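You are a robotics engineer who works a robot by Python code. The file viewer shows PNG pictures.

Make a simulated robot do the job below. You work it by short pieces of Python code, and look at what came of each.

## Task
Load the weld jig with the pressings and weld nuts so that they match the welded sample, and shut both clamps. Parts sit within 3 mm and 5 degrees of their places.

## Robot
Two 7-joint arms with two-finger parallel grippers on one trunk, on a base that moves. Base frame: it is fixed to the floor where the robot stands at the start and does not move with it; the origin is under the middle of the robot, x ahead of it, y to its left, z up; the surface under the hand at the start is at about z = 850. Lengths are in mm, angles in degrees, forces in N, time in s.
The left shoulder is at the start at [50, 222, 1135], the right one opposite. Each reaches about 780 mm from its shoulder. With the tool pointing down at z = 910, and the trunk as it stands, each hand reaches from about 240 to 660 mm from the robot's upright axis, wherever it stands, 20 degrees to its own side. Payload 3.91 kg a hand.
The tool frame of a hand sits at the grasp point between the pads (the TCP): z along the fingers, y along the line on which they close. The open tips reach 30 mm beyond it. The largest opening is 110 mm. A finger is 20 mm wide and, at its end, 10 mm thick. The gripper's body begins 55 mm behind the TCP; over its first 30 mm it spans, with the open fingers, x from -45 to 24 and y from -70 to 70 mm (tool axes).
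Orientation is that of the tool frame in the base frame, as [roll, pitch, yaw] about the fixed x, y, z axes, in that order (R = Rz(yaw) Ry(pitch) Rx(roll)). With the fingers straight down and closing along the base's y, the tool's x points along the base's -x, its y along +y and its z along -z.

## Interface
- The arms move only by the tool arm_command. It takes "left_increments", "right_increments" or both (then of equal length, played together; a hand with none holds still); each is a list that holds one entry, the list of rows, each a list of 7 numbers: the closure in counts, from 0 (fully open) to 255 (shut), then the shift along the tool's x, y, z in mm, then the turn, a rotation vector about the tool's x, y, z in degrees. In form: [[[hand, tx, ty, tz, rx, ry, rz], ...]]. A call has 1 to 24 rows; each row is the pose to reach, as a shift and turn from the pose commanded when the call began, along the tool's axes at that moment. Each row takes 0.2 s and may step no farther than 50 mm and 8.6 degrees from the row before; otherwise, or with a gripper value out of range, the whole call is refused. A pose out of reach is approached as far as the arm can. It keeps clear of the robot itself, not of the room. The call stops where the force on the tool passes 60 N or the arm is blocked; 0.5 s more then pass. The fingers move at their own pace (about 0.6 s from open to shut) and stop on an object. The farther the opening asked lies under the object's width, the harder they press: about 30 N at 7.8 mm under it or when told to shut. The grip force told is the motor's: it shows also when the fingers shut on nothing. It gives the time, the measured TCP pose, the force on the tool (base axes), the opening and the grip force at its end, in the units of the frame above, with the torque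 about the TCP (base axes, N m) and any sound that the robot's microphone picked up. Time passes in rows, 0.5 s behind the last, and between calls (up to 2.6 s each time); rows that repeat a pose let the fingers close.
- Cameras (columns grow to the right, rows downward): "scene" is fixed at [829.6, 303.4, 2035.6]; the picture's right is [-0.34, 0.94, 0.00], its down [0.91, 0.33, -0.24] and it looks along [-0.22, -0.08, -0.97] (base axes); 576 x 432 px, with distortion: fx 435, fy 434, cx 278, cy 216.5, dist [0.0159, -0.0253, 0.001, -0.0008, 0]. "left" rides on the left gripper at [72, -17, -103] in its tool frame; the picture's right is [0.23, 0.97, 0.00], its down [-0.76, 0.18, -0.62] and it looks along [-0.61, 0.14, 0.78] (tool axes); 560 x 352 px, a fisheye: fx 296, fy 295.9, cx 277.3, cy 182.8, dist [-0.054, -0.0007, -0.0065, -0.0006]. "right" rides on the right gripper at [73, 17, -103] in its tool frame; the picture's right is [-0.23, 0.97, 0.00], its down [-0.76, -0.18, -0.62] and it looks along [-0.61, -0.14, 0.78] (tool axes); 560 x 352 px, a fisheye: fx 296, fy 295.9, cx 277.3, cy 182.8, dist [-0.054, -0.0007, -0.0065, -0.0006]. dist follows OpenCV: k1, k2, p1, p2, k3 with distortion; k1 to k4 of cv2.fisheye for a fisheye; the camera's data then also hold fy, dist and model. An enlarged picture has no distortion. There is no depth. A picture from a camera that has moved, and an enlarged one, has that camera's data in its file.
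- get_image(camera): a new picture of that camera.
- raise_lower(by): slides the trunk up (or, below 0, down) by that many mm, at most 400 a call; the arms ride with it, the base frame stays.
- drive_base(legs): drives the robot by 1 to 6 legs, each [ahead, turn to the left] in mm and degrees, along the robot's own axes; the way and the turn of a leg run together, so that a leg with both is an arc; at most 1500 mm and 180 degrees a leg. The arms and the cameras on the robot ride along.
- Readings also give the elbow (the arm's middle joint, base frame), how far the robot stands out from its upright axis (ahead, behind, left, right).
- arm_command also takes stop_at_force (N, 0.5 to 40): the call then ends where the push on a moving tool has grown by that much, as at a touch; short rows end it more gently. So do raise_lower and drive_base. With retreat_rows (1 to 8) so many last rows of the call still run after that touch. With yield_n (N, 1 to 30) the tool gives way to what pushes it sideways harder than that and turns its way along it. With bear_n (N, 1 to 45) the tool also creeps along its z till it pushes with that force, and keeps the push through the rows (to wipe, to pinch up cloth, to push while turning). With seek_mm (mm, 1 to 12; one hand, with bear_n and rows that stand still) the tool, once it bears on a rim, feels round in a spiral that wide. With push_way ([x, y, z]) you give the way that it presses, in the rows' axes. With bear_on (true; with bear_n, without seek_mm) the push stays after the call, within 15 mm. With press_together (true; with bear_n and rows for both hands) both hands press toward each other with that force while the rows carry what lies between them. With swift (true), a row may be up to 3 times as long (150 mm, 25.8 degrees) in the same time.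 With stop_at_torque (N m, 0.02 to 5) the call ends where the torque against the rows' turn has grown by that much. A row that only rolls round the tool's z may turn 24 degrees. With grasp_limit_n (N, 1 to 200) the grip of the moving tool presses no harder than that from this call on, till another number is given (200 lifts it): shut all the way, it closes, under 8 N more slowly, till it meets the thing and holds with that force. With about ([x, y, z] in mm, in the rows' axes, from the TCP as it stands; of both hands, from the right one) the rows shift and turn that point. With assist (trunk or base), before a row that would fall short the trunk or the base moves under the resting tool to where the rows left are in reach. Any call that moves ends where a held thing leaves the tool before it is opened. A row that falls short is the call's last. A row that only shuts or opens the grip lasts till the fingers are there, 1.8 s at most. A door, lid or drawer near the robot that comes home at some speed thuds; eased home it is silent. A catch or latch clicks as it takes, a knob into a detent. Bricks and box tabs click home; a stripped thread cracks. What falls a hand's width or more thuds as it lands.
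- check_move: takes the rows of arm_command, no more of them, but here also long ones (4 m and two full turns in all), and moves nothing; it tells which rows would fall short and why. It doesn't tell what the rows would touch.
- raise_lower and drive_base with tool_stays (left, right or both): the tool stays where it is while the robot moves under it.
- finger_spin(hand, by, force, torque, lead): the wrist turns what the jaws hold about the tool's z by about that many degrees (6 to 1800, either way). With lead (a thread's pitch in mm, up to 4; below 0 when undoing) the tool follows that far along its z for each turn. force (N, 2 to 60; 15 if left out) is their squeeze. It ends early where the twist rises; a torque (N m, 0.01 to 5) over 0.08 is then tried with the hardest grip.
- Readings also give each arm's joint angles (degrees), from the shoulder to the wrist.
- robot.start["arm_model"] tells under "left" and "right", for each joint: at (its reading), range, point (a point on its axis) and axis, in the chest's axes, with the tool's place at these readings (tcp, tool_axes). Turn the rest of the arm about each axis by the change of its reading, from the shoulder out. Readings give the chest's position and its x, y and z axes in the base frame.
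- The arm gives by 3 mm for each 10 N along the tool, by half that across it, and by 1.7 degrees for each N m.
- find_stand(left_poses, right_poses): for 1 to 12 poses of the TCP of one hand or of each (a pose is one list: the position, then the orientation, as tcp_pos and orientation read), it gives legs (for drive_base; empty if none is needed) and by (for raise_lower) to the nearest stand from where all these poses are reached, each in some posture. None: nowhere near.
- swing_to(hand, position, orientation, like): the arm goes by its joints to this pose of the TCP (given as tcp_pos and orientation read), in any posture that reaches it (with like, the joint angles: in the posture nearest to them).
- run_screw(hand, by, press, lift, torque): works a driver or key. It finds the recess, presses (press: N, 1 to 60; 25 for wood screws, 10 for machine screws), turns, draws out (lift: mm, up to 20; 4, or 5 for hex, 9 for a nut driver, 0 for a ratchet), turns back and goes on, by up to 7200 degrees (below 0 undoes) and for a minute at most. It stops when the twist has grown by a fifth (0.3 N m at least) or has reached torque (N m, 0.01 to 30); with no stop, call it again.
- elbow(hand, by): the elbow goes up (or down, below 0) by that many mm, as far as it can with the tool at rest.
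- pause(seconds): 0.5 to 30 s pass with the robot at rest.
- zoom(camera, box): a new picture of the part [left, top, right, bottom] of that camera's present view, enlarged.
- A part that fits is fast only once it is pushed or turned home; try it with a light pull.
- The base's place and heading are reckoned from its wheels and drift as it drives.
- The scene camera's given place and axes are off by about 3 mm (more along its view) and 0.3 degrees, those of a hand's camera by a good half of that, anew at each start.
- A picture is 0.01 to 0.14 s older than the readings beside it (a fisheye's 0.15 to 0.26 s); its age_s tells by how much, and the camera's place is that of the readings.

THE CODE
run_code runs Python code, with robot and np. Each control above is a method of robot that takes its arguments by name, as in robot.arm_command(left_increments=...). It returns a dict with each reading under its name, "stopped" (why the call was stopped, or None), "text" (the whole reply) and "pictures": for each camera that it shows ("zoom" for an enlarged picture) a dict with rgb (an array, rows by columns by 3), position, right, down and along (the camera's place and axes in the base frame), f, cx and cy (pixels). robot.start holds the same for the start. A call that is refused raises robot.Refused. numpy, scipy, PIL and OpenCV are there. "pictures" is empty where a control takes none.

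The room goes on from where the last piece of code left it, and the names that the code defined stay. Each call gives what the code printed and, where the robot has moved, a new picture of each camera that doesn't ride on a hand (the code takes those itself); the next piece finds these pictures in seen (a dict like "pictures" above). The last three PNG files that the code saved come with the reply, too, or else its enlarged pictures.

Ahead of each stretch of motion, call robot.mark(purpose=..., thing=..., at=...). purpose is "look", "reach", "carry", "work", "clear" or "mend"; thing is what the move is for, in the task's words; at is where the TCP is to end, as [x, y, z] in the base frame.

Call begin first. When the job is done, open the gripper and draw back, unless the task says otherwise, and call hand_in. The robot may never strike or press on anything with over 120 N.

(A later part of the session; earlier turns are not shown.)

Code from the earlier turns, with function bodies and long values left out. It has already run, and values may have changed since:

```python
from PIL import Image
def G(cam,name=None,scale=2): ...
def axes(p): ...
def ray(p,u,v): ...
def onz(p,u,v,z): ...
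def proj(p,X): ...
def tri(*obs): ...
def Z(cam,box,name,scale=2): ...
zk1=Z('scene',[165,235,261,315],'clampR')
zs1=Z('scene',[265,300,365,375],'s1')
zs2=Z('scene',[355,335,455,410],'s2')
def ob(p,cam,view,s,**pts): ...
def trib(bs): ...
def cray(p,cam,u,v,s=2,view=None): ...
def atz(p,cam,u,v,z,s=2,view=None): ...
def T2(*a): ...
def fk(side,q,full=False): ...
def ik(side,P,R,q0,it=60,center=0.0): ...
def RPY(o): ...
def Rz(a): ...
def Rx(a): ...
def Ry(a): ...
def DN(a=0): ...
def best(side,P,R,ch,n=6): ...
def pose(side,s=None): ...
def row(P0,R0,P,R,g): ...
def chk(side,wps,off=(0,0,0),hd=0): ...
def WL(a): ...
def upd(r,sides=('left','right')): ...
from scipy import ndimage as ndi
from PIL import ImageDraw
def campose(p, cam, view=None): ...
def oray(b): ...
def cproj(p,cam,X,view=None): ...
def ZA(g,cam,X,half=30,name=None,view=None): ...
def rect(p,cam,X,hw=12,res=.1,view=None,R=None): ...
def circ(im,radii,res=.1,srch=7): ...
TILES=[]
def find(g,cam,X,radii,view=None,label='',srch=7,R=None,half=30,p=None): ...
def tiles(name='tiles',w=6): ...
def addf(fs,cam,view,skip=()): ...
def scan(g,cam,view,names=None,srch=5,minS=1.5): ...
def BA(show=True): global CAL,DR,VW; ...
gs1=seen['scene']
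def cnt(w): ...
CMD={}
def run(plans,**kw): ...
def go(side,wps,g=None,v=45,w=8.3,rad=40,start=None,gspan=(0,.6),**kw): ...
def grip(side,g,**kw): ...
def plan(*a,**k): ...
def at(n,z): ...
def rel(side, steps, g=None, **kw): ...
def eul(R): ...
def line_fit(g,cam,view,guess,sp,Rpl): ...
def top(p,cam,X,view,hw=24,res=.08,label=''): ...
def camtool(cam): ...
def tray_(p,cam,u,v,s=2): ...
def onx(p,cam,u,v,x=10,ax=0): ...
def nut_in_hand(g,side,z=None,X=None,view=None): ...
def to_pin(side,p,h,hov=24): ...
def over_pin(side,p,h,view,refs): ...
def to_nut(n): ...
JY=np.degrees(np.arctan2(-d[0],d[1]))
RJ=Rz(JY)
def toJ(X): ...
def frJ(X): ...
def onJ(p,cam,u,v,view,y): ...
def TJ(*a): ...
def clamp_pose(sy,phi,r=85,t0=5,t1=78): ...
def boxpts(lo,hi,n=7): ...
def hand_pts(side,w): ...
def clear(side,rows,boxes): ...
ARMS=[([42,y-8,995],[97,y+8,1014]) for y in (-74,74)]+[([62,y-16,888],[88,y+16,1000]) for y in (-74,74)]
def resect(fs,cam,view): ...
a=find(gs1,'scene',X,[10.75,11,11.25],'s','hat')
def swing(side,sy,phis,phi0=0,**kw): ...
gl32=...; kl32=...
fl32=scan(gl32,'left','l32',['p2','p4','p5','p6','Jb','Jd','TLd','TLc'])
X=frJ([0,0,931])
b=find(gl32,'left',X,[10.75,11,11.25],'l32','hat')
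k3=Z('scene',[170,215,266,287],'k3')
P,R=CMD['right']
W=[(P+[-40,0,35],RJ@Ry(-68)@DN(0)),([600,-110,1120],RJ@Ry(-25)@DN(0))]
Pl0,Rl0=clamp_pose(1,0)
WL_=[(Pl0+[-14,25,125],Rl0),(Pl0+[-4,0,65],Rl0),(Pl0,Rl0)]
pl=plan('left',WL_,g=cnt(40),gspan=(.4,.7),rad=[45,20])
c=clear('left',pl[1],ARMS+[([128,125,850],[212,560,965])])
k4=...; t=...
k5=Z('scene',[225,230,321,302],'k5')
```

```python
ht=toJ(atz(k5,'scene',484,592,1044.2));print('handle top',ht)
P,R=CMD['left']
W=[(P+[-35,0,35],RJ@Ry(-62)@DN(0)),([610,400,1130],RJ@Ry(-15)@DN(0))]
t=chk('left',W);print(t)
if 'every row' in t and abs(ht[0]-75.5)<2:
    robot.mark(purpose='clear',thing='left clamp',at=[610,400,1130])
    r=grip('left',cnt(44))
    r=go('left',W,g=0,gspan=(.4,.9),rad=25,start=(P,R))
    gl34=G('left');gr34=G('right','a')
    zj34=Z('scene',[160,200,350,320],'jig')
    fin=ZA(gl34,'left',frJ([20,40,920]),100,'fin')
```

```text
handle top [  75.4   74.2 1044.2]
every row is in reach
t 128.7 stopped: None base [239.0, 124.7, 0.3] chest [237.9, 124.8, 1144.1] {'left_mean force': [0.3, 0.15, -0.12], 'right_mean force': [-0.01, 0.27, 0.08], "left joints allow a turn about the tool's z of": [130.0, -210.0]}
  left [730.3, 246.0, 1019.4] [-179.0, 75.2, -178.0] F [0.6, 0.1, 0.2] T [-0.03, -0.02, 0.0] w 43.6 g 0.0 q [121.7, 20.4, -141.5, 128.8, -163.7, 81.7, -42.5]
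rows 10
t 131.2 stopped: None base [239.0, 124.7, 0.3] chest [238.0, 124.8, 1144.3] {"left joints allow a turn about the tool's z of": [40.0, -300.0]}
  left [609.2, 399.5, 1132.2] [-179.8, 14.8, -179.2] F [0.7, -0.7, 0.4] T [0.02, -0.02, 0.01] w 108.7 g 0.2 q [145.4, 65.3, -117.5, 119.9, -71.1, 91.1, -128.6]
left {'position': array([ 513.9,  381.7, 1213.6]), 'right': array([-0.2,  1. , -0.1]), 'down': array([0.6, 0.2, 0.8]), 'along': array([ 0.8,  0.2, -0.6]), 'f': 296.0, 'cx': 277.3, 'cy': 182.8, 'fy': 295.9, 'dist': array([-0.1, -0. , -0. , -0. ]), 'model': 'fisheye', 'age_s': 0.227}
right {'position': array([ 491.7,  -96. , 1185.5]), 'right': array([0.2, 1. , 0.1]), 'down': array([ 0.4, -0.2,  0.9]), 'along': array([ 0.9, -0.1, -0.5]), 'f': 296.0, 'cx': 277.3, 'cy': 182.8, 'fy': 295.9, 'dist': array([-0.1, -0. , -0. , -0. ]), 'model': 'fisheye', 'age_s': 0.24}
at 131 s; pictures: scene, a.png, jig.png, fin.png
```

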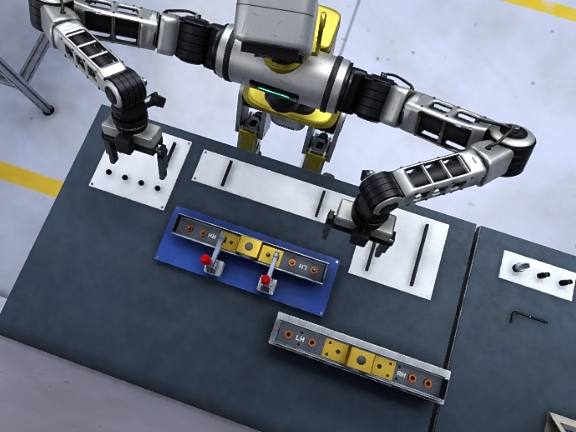

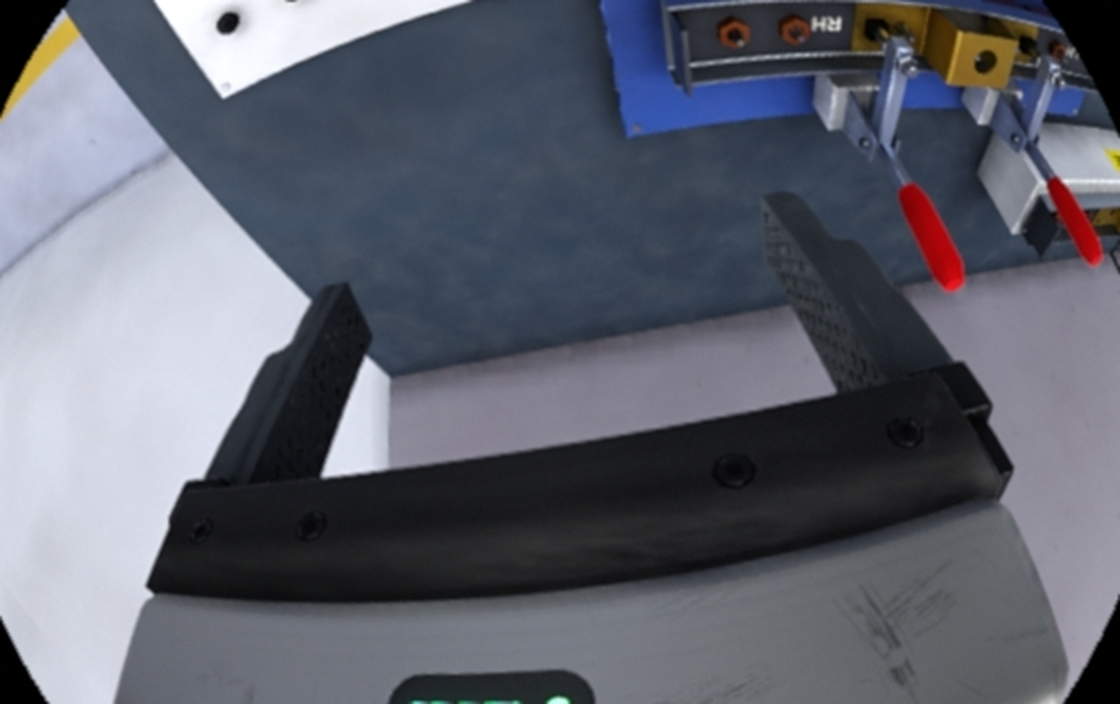

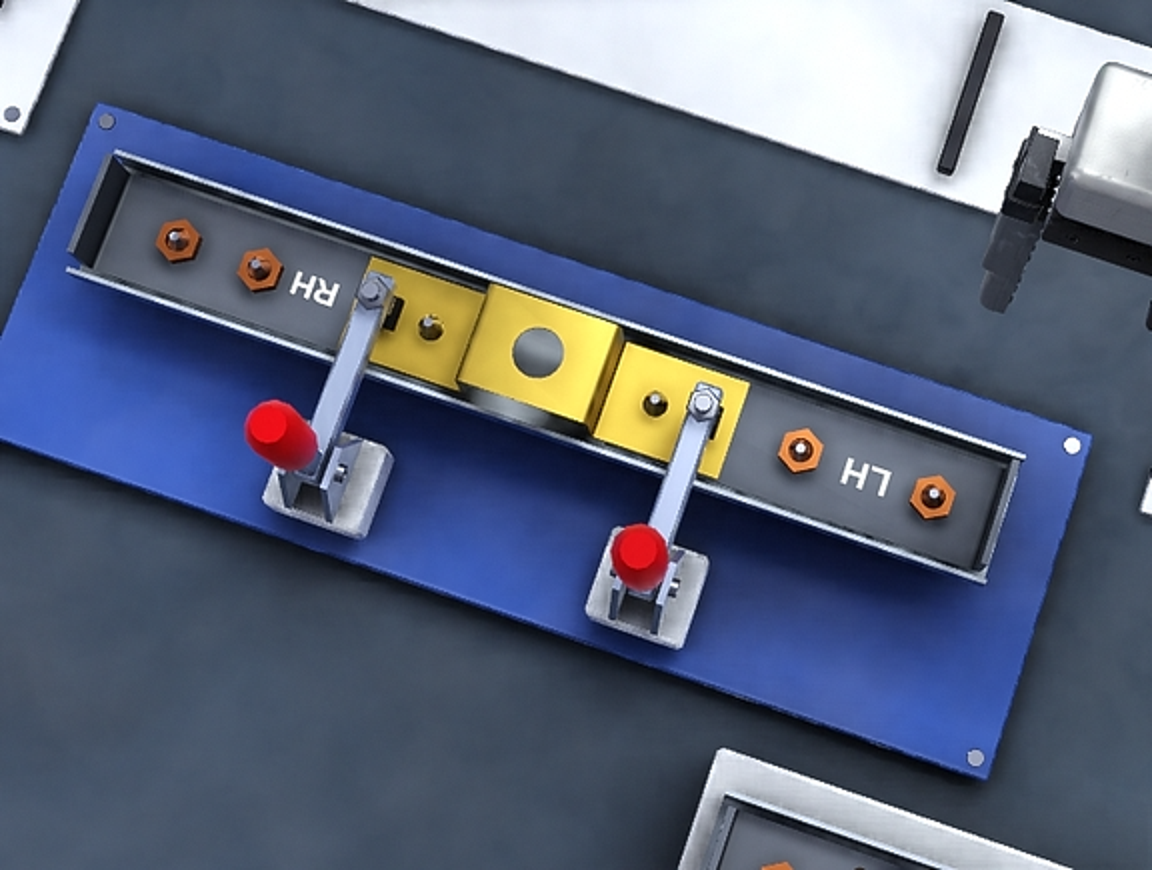

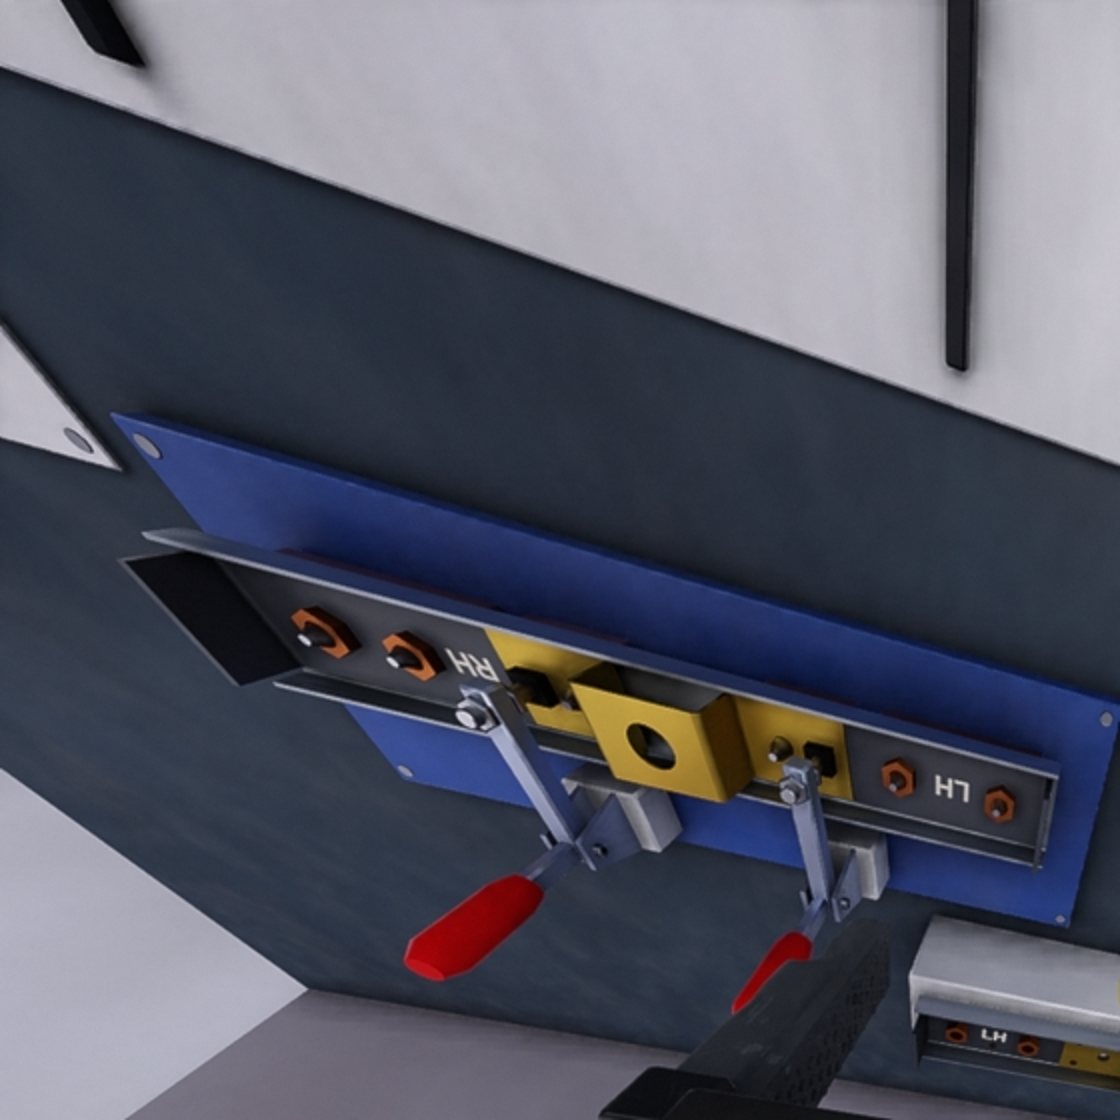

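```python
fl34=scan(gl34,'left','l34',['p1','p2','p4','p5','p6','Ja','Jb','Jc','Jd']);addf(fl34,'left','l34');BA(['l34']);TILES.clear()
rows_=[]
for g,cam,view in ((gl34,'left','l34'),(gs1,'scene','s')):
    ims=[]
    for n in ['p1','p2','p5','p6']:
        X=at(n,901.6);p=ZA(g,cam,X,25,view=view);t=Image.fromarray(top(p,cam,X,view,hw=15,res=.1,label=n));d=ImageDraw.Draw(t)
        d.polygon([(150+98*np.sin(np.radians(JY+60*k)),150+98*np.cos(np.radians(JY+60*k))) for k in range(6)],outline=(0,255,0));ims.append(np.array(t))
    rows_.append(np.hstack(ims))
Image.fromarray(np.vstack(rows_)).save('nutcheck.png')
zs_=Z('scene',[260,290,460,420],None)
A=atz(zs1,'scene',839,597,938.5);B=atz(zs2,'scene',280,363,938.5);d=B-A;sy=np.degrees(np.arctan2(-d[0],d[1]));print(np.linalg.norm(d),sy)
i1=rect(zj34,'scene',frJ([0,0,896.6]),230,.35)[0];i2=rect(zs_,'scene',(A+B)/2,230,.35,R=Rz(sy+180))[0];c=i1.shape[0]//2
Image.fromarray(np.vstack([i1[c-130:c+130],i2[c-130:c+130]])).save('compare.png')
print('handles',toJ(atz(zj34,'scene',268,429,1044.2)),toJ(atz(zj34,'scene',638,553,1044.2)))
print('flange ends',TJ((zj34,'scene',116,153),(fin,'left',144,536,2,'l34')),TJ((zj34,'scene',1025,458),(fin,'left',1058,776,2,'l34')))
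print('tab tops',TJ((zj34,'scene',106,156),(fin,'left',123,561,2,'l34')),TJ((zj34,'scene',1016,462),(fin,'left',1050,796,2,'l34')))
```

```text
l34 p1 [-1.7  3.1] 4.59 2 | l34 p2 [-1.8  3. ] 4.72 2 | l34 p4 [-1.8  1.8] 5.4 2 | l34 p5 [-1.8  1.6] 4.37 2 | l34 p6 [-1.8  1.4] 4.32 2 | l34 Ja [-1.7  3.3] 3.22 3.6 | l34 Jb [-2.   1.5] 3.95 3.6 | l34 Jc [-2.8  1.6] 3.5 3.6 | l34 Jd [-2.7  4.2] 2.1 3.6 | 
rms 0.14 [('TLa', 's', 0.9), ('TCc', 'r0', 1.1), ('n4', 'r0', 0.8), ('p5', 'r0', 0.9)] drift [1.18, -0.66, -0.01]
scene [0.59, -0.26, -2.39, 0.1, 0.24, 0.13]
left [-0.76, -0.79, 0.0, 0.01, 0.03, -0.05]
right [-0.05, 0.35, 1.22, 0.01, -0.04, 0.01]
l34 [-0.5, 0.13, 0.09, -0.15, -0.15, -0.06]

103.83323341456808 0.9203412471911736
handles [  77.1  -73.4 1044.2] [  76.1   74.5 1044.2]
flange ends (array([ -27.2, -208.8,  909. ]), [0.4, 0.4]) (array([-27.6, 210.7, 906.7]), [0.3, 0.3])
tab tops (array([ -21.7, -207.6,  924.5]), [0.1, 0.1]) (array([-22.3, 207.5, 920.7]), [0.6, 0.6])
at 131 s; pictures: nutcheck.png, compare.png
```

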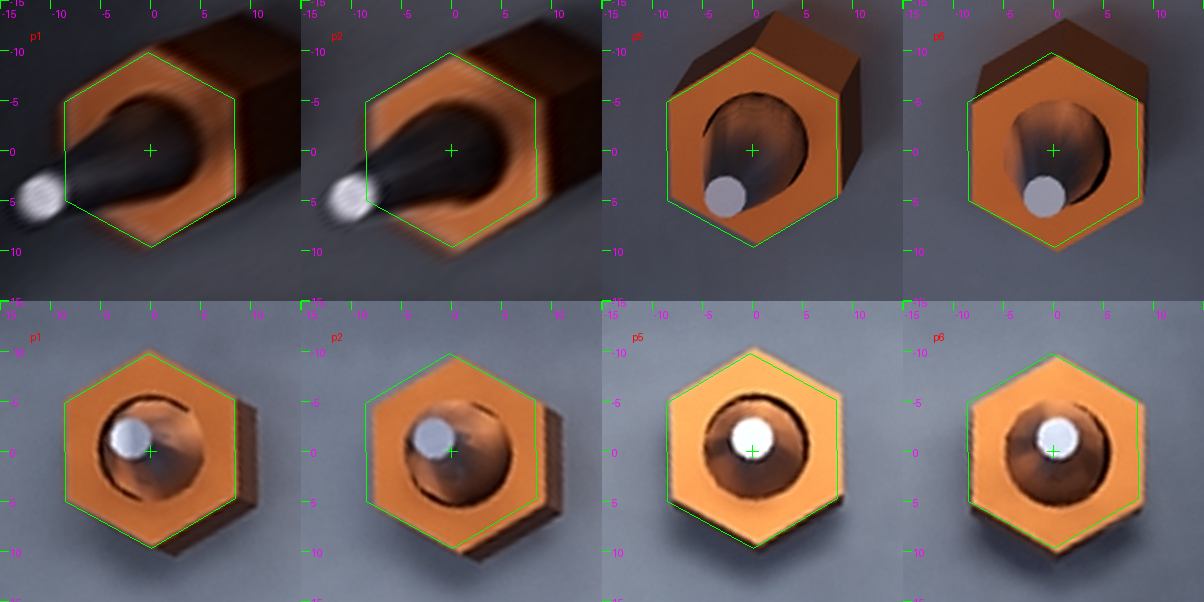

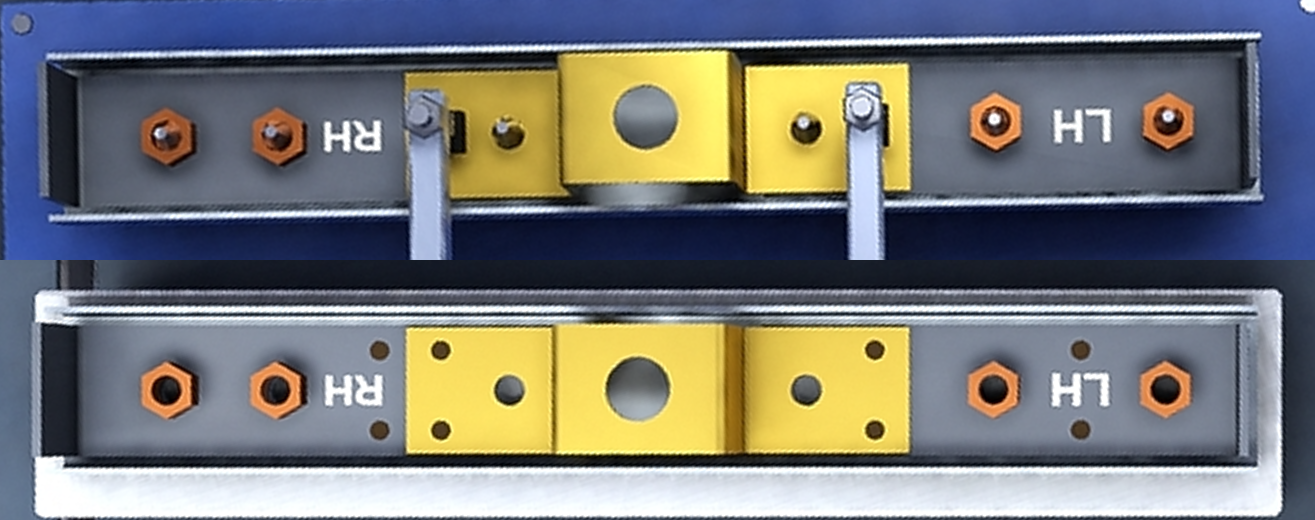

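```python
def redc(p):
    a=p['rgb'].astype(int);m=(a[...,0]>150)&(a[...,1]<45)&(a[...,2]<70);l,n=ndi.label(m);k=np.argmax(np.bincount(l.ravel())[1:])+1;return np.array(ndi.center_of_mass(l==k))
k6=Z('scene',[170,215,266,287],None);k7=Z('scene',[225,230,321,302],'k7')
print(redc(k4),redc(k6),redc(k5),redc(k7))
```

```text
[264.5 215.3] [266.8 215.7] [296.7 243.3] [298.6 243.1]
at 131 s; pictures: k7.png
```

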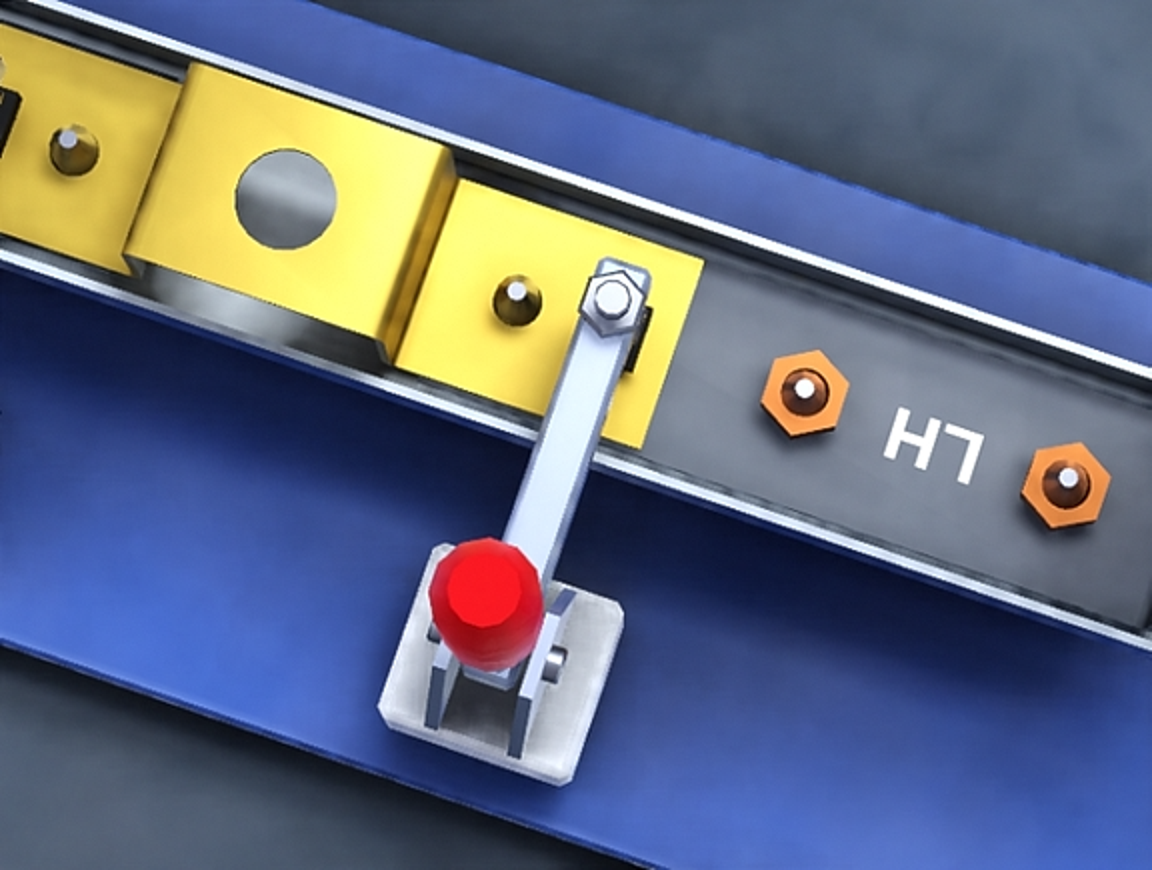

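```python
def edge(p):
    a=p['rgb'].astype(int);m=(a[...,0]-a[...,2]>40)&(a[...,1]<70)&(a[...,0]>2.5*a[...,1]);l,n=ndi.label(m);k=np.argmax(np.bincount(l.ravel())[1:])+1;I,J=np.where(l==k);return I.min(),I.max(),J.min(),J.max()
print([tuple(map(int,edge(p))) for p in (k4,k6,k5,k7)])
Image.fromarray(np.hstack([k4['rgb'][90:330,160:360],k6['rgb'][90:330,160:360]])).resize((1200,720),Image.BICUBIC).save('cmp.png')
```

```text
[(238, 302, 184, 252), (238, 304, 184, 252), (269, 331, 214, 271), (271, 332, 215, 270)]
at 131 s; pictures: cmp.png
```

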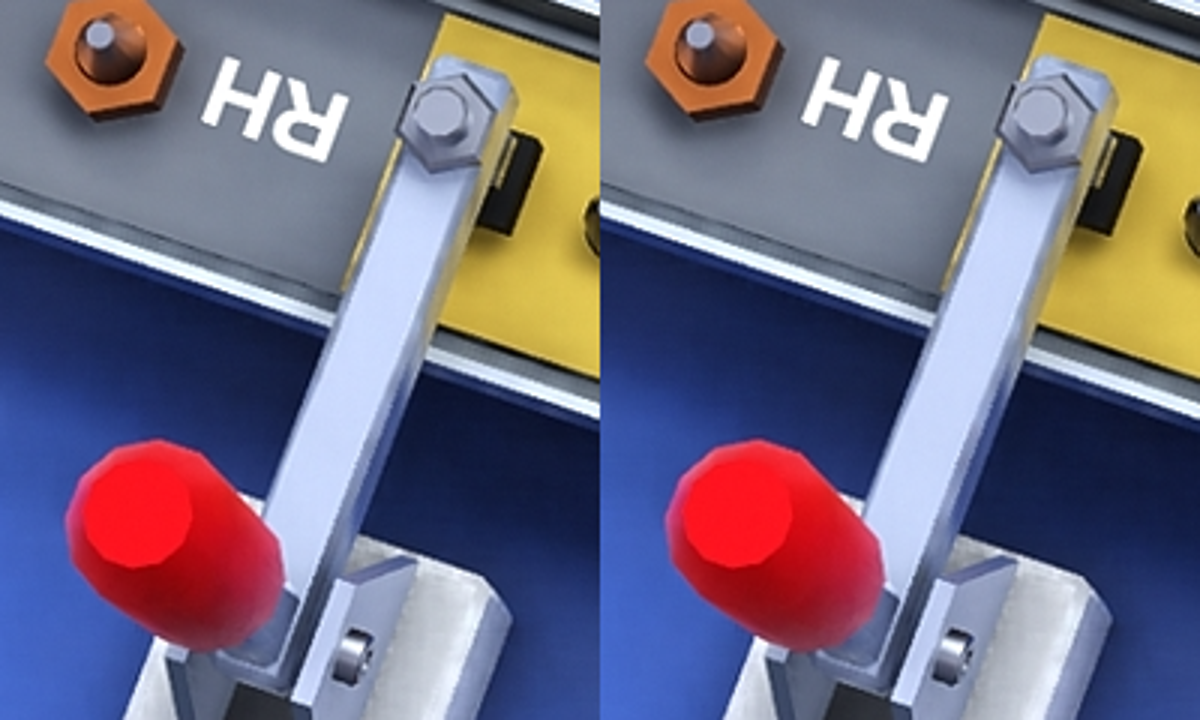

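Request:
hand_in()

```text
Handed in.
```

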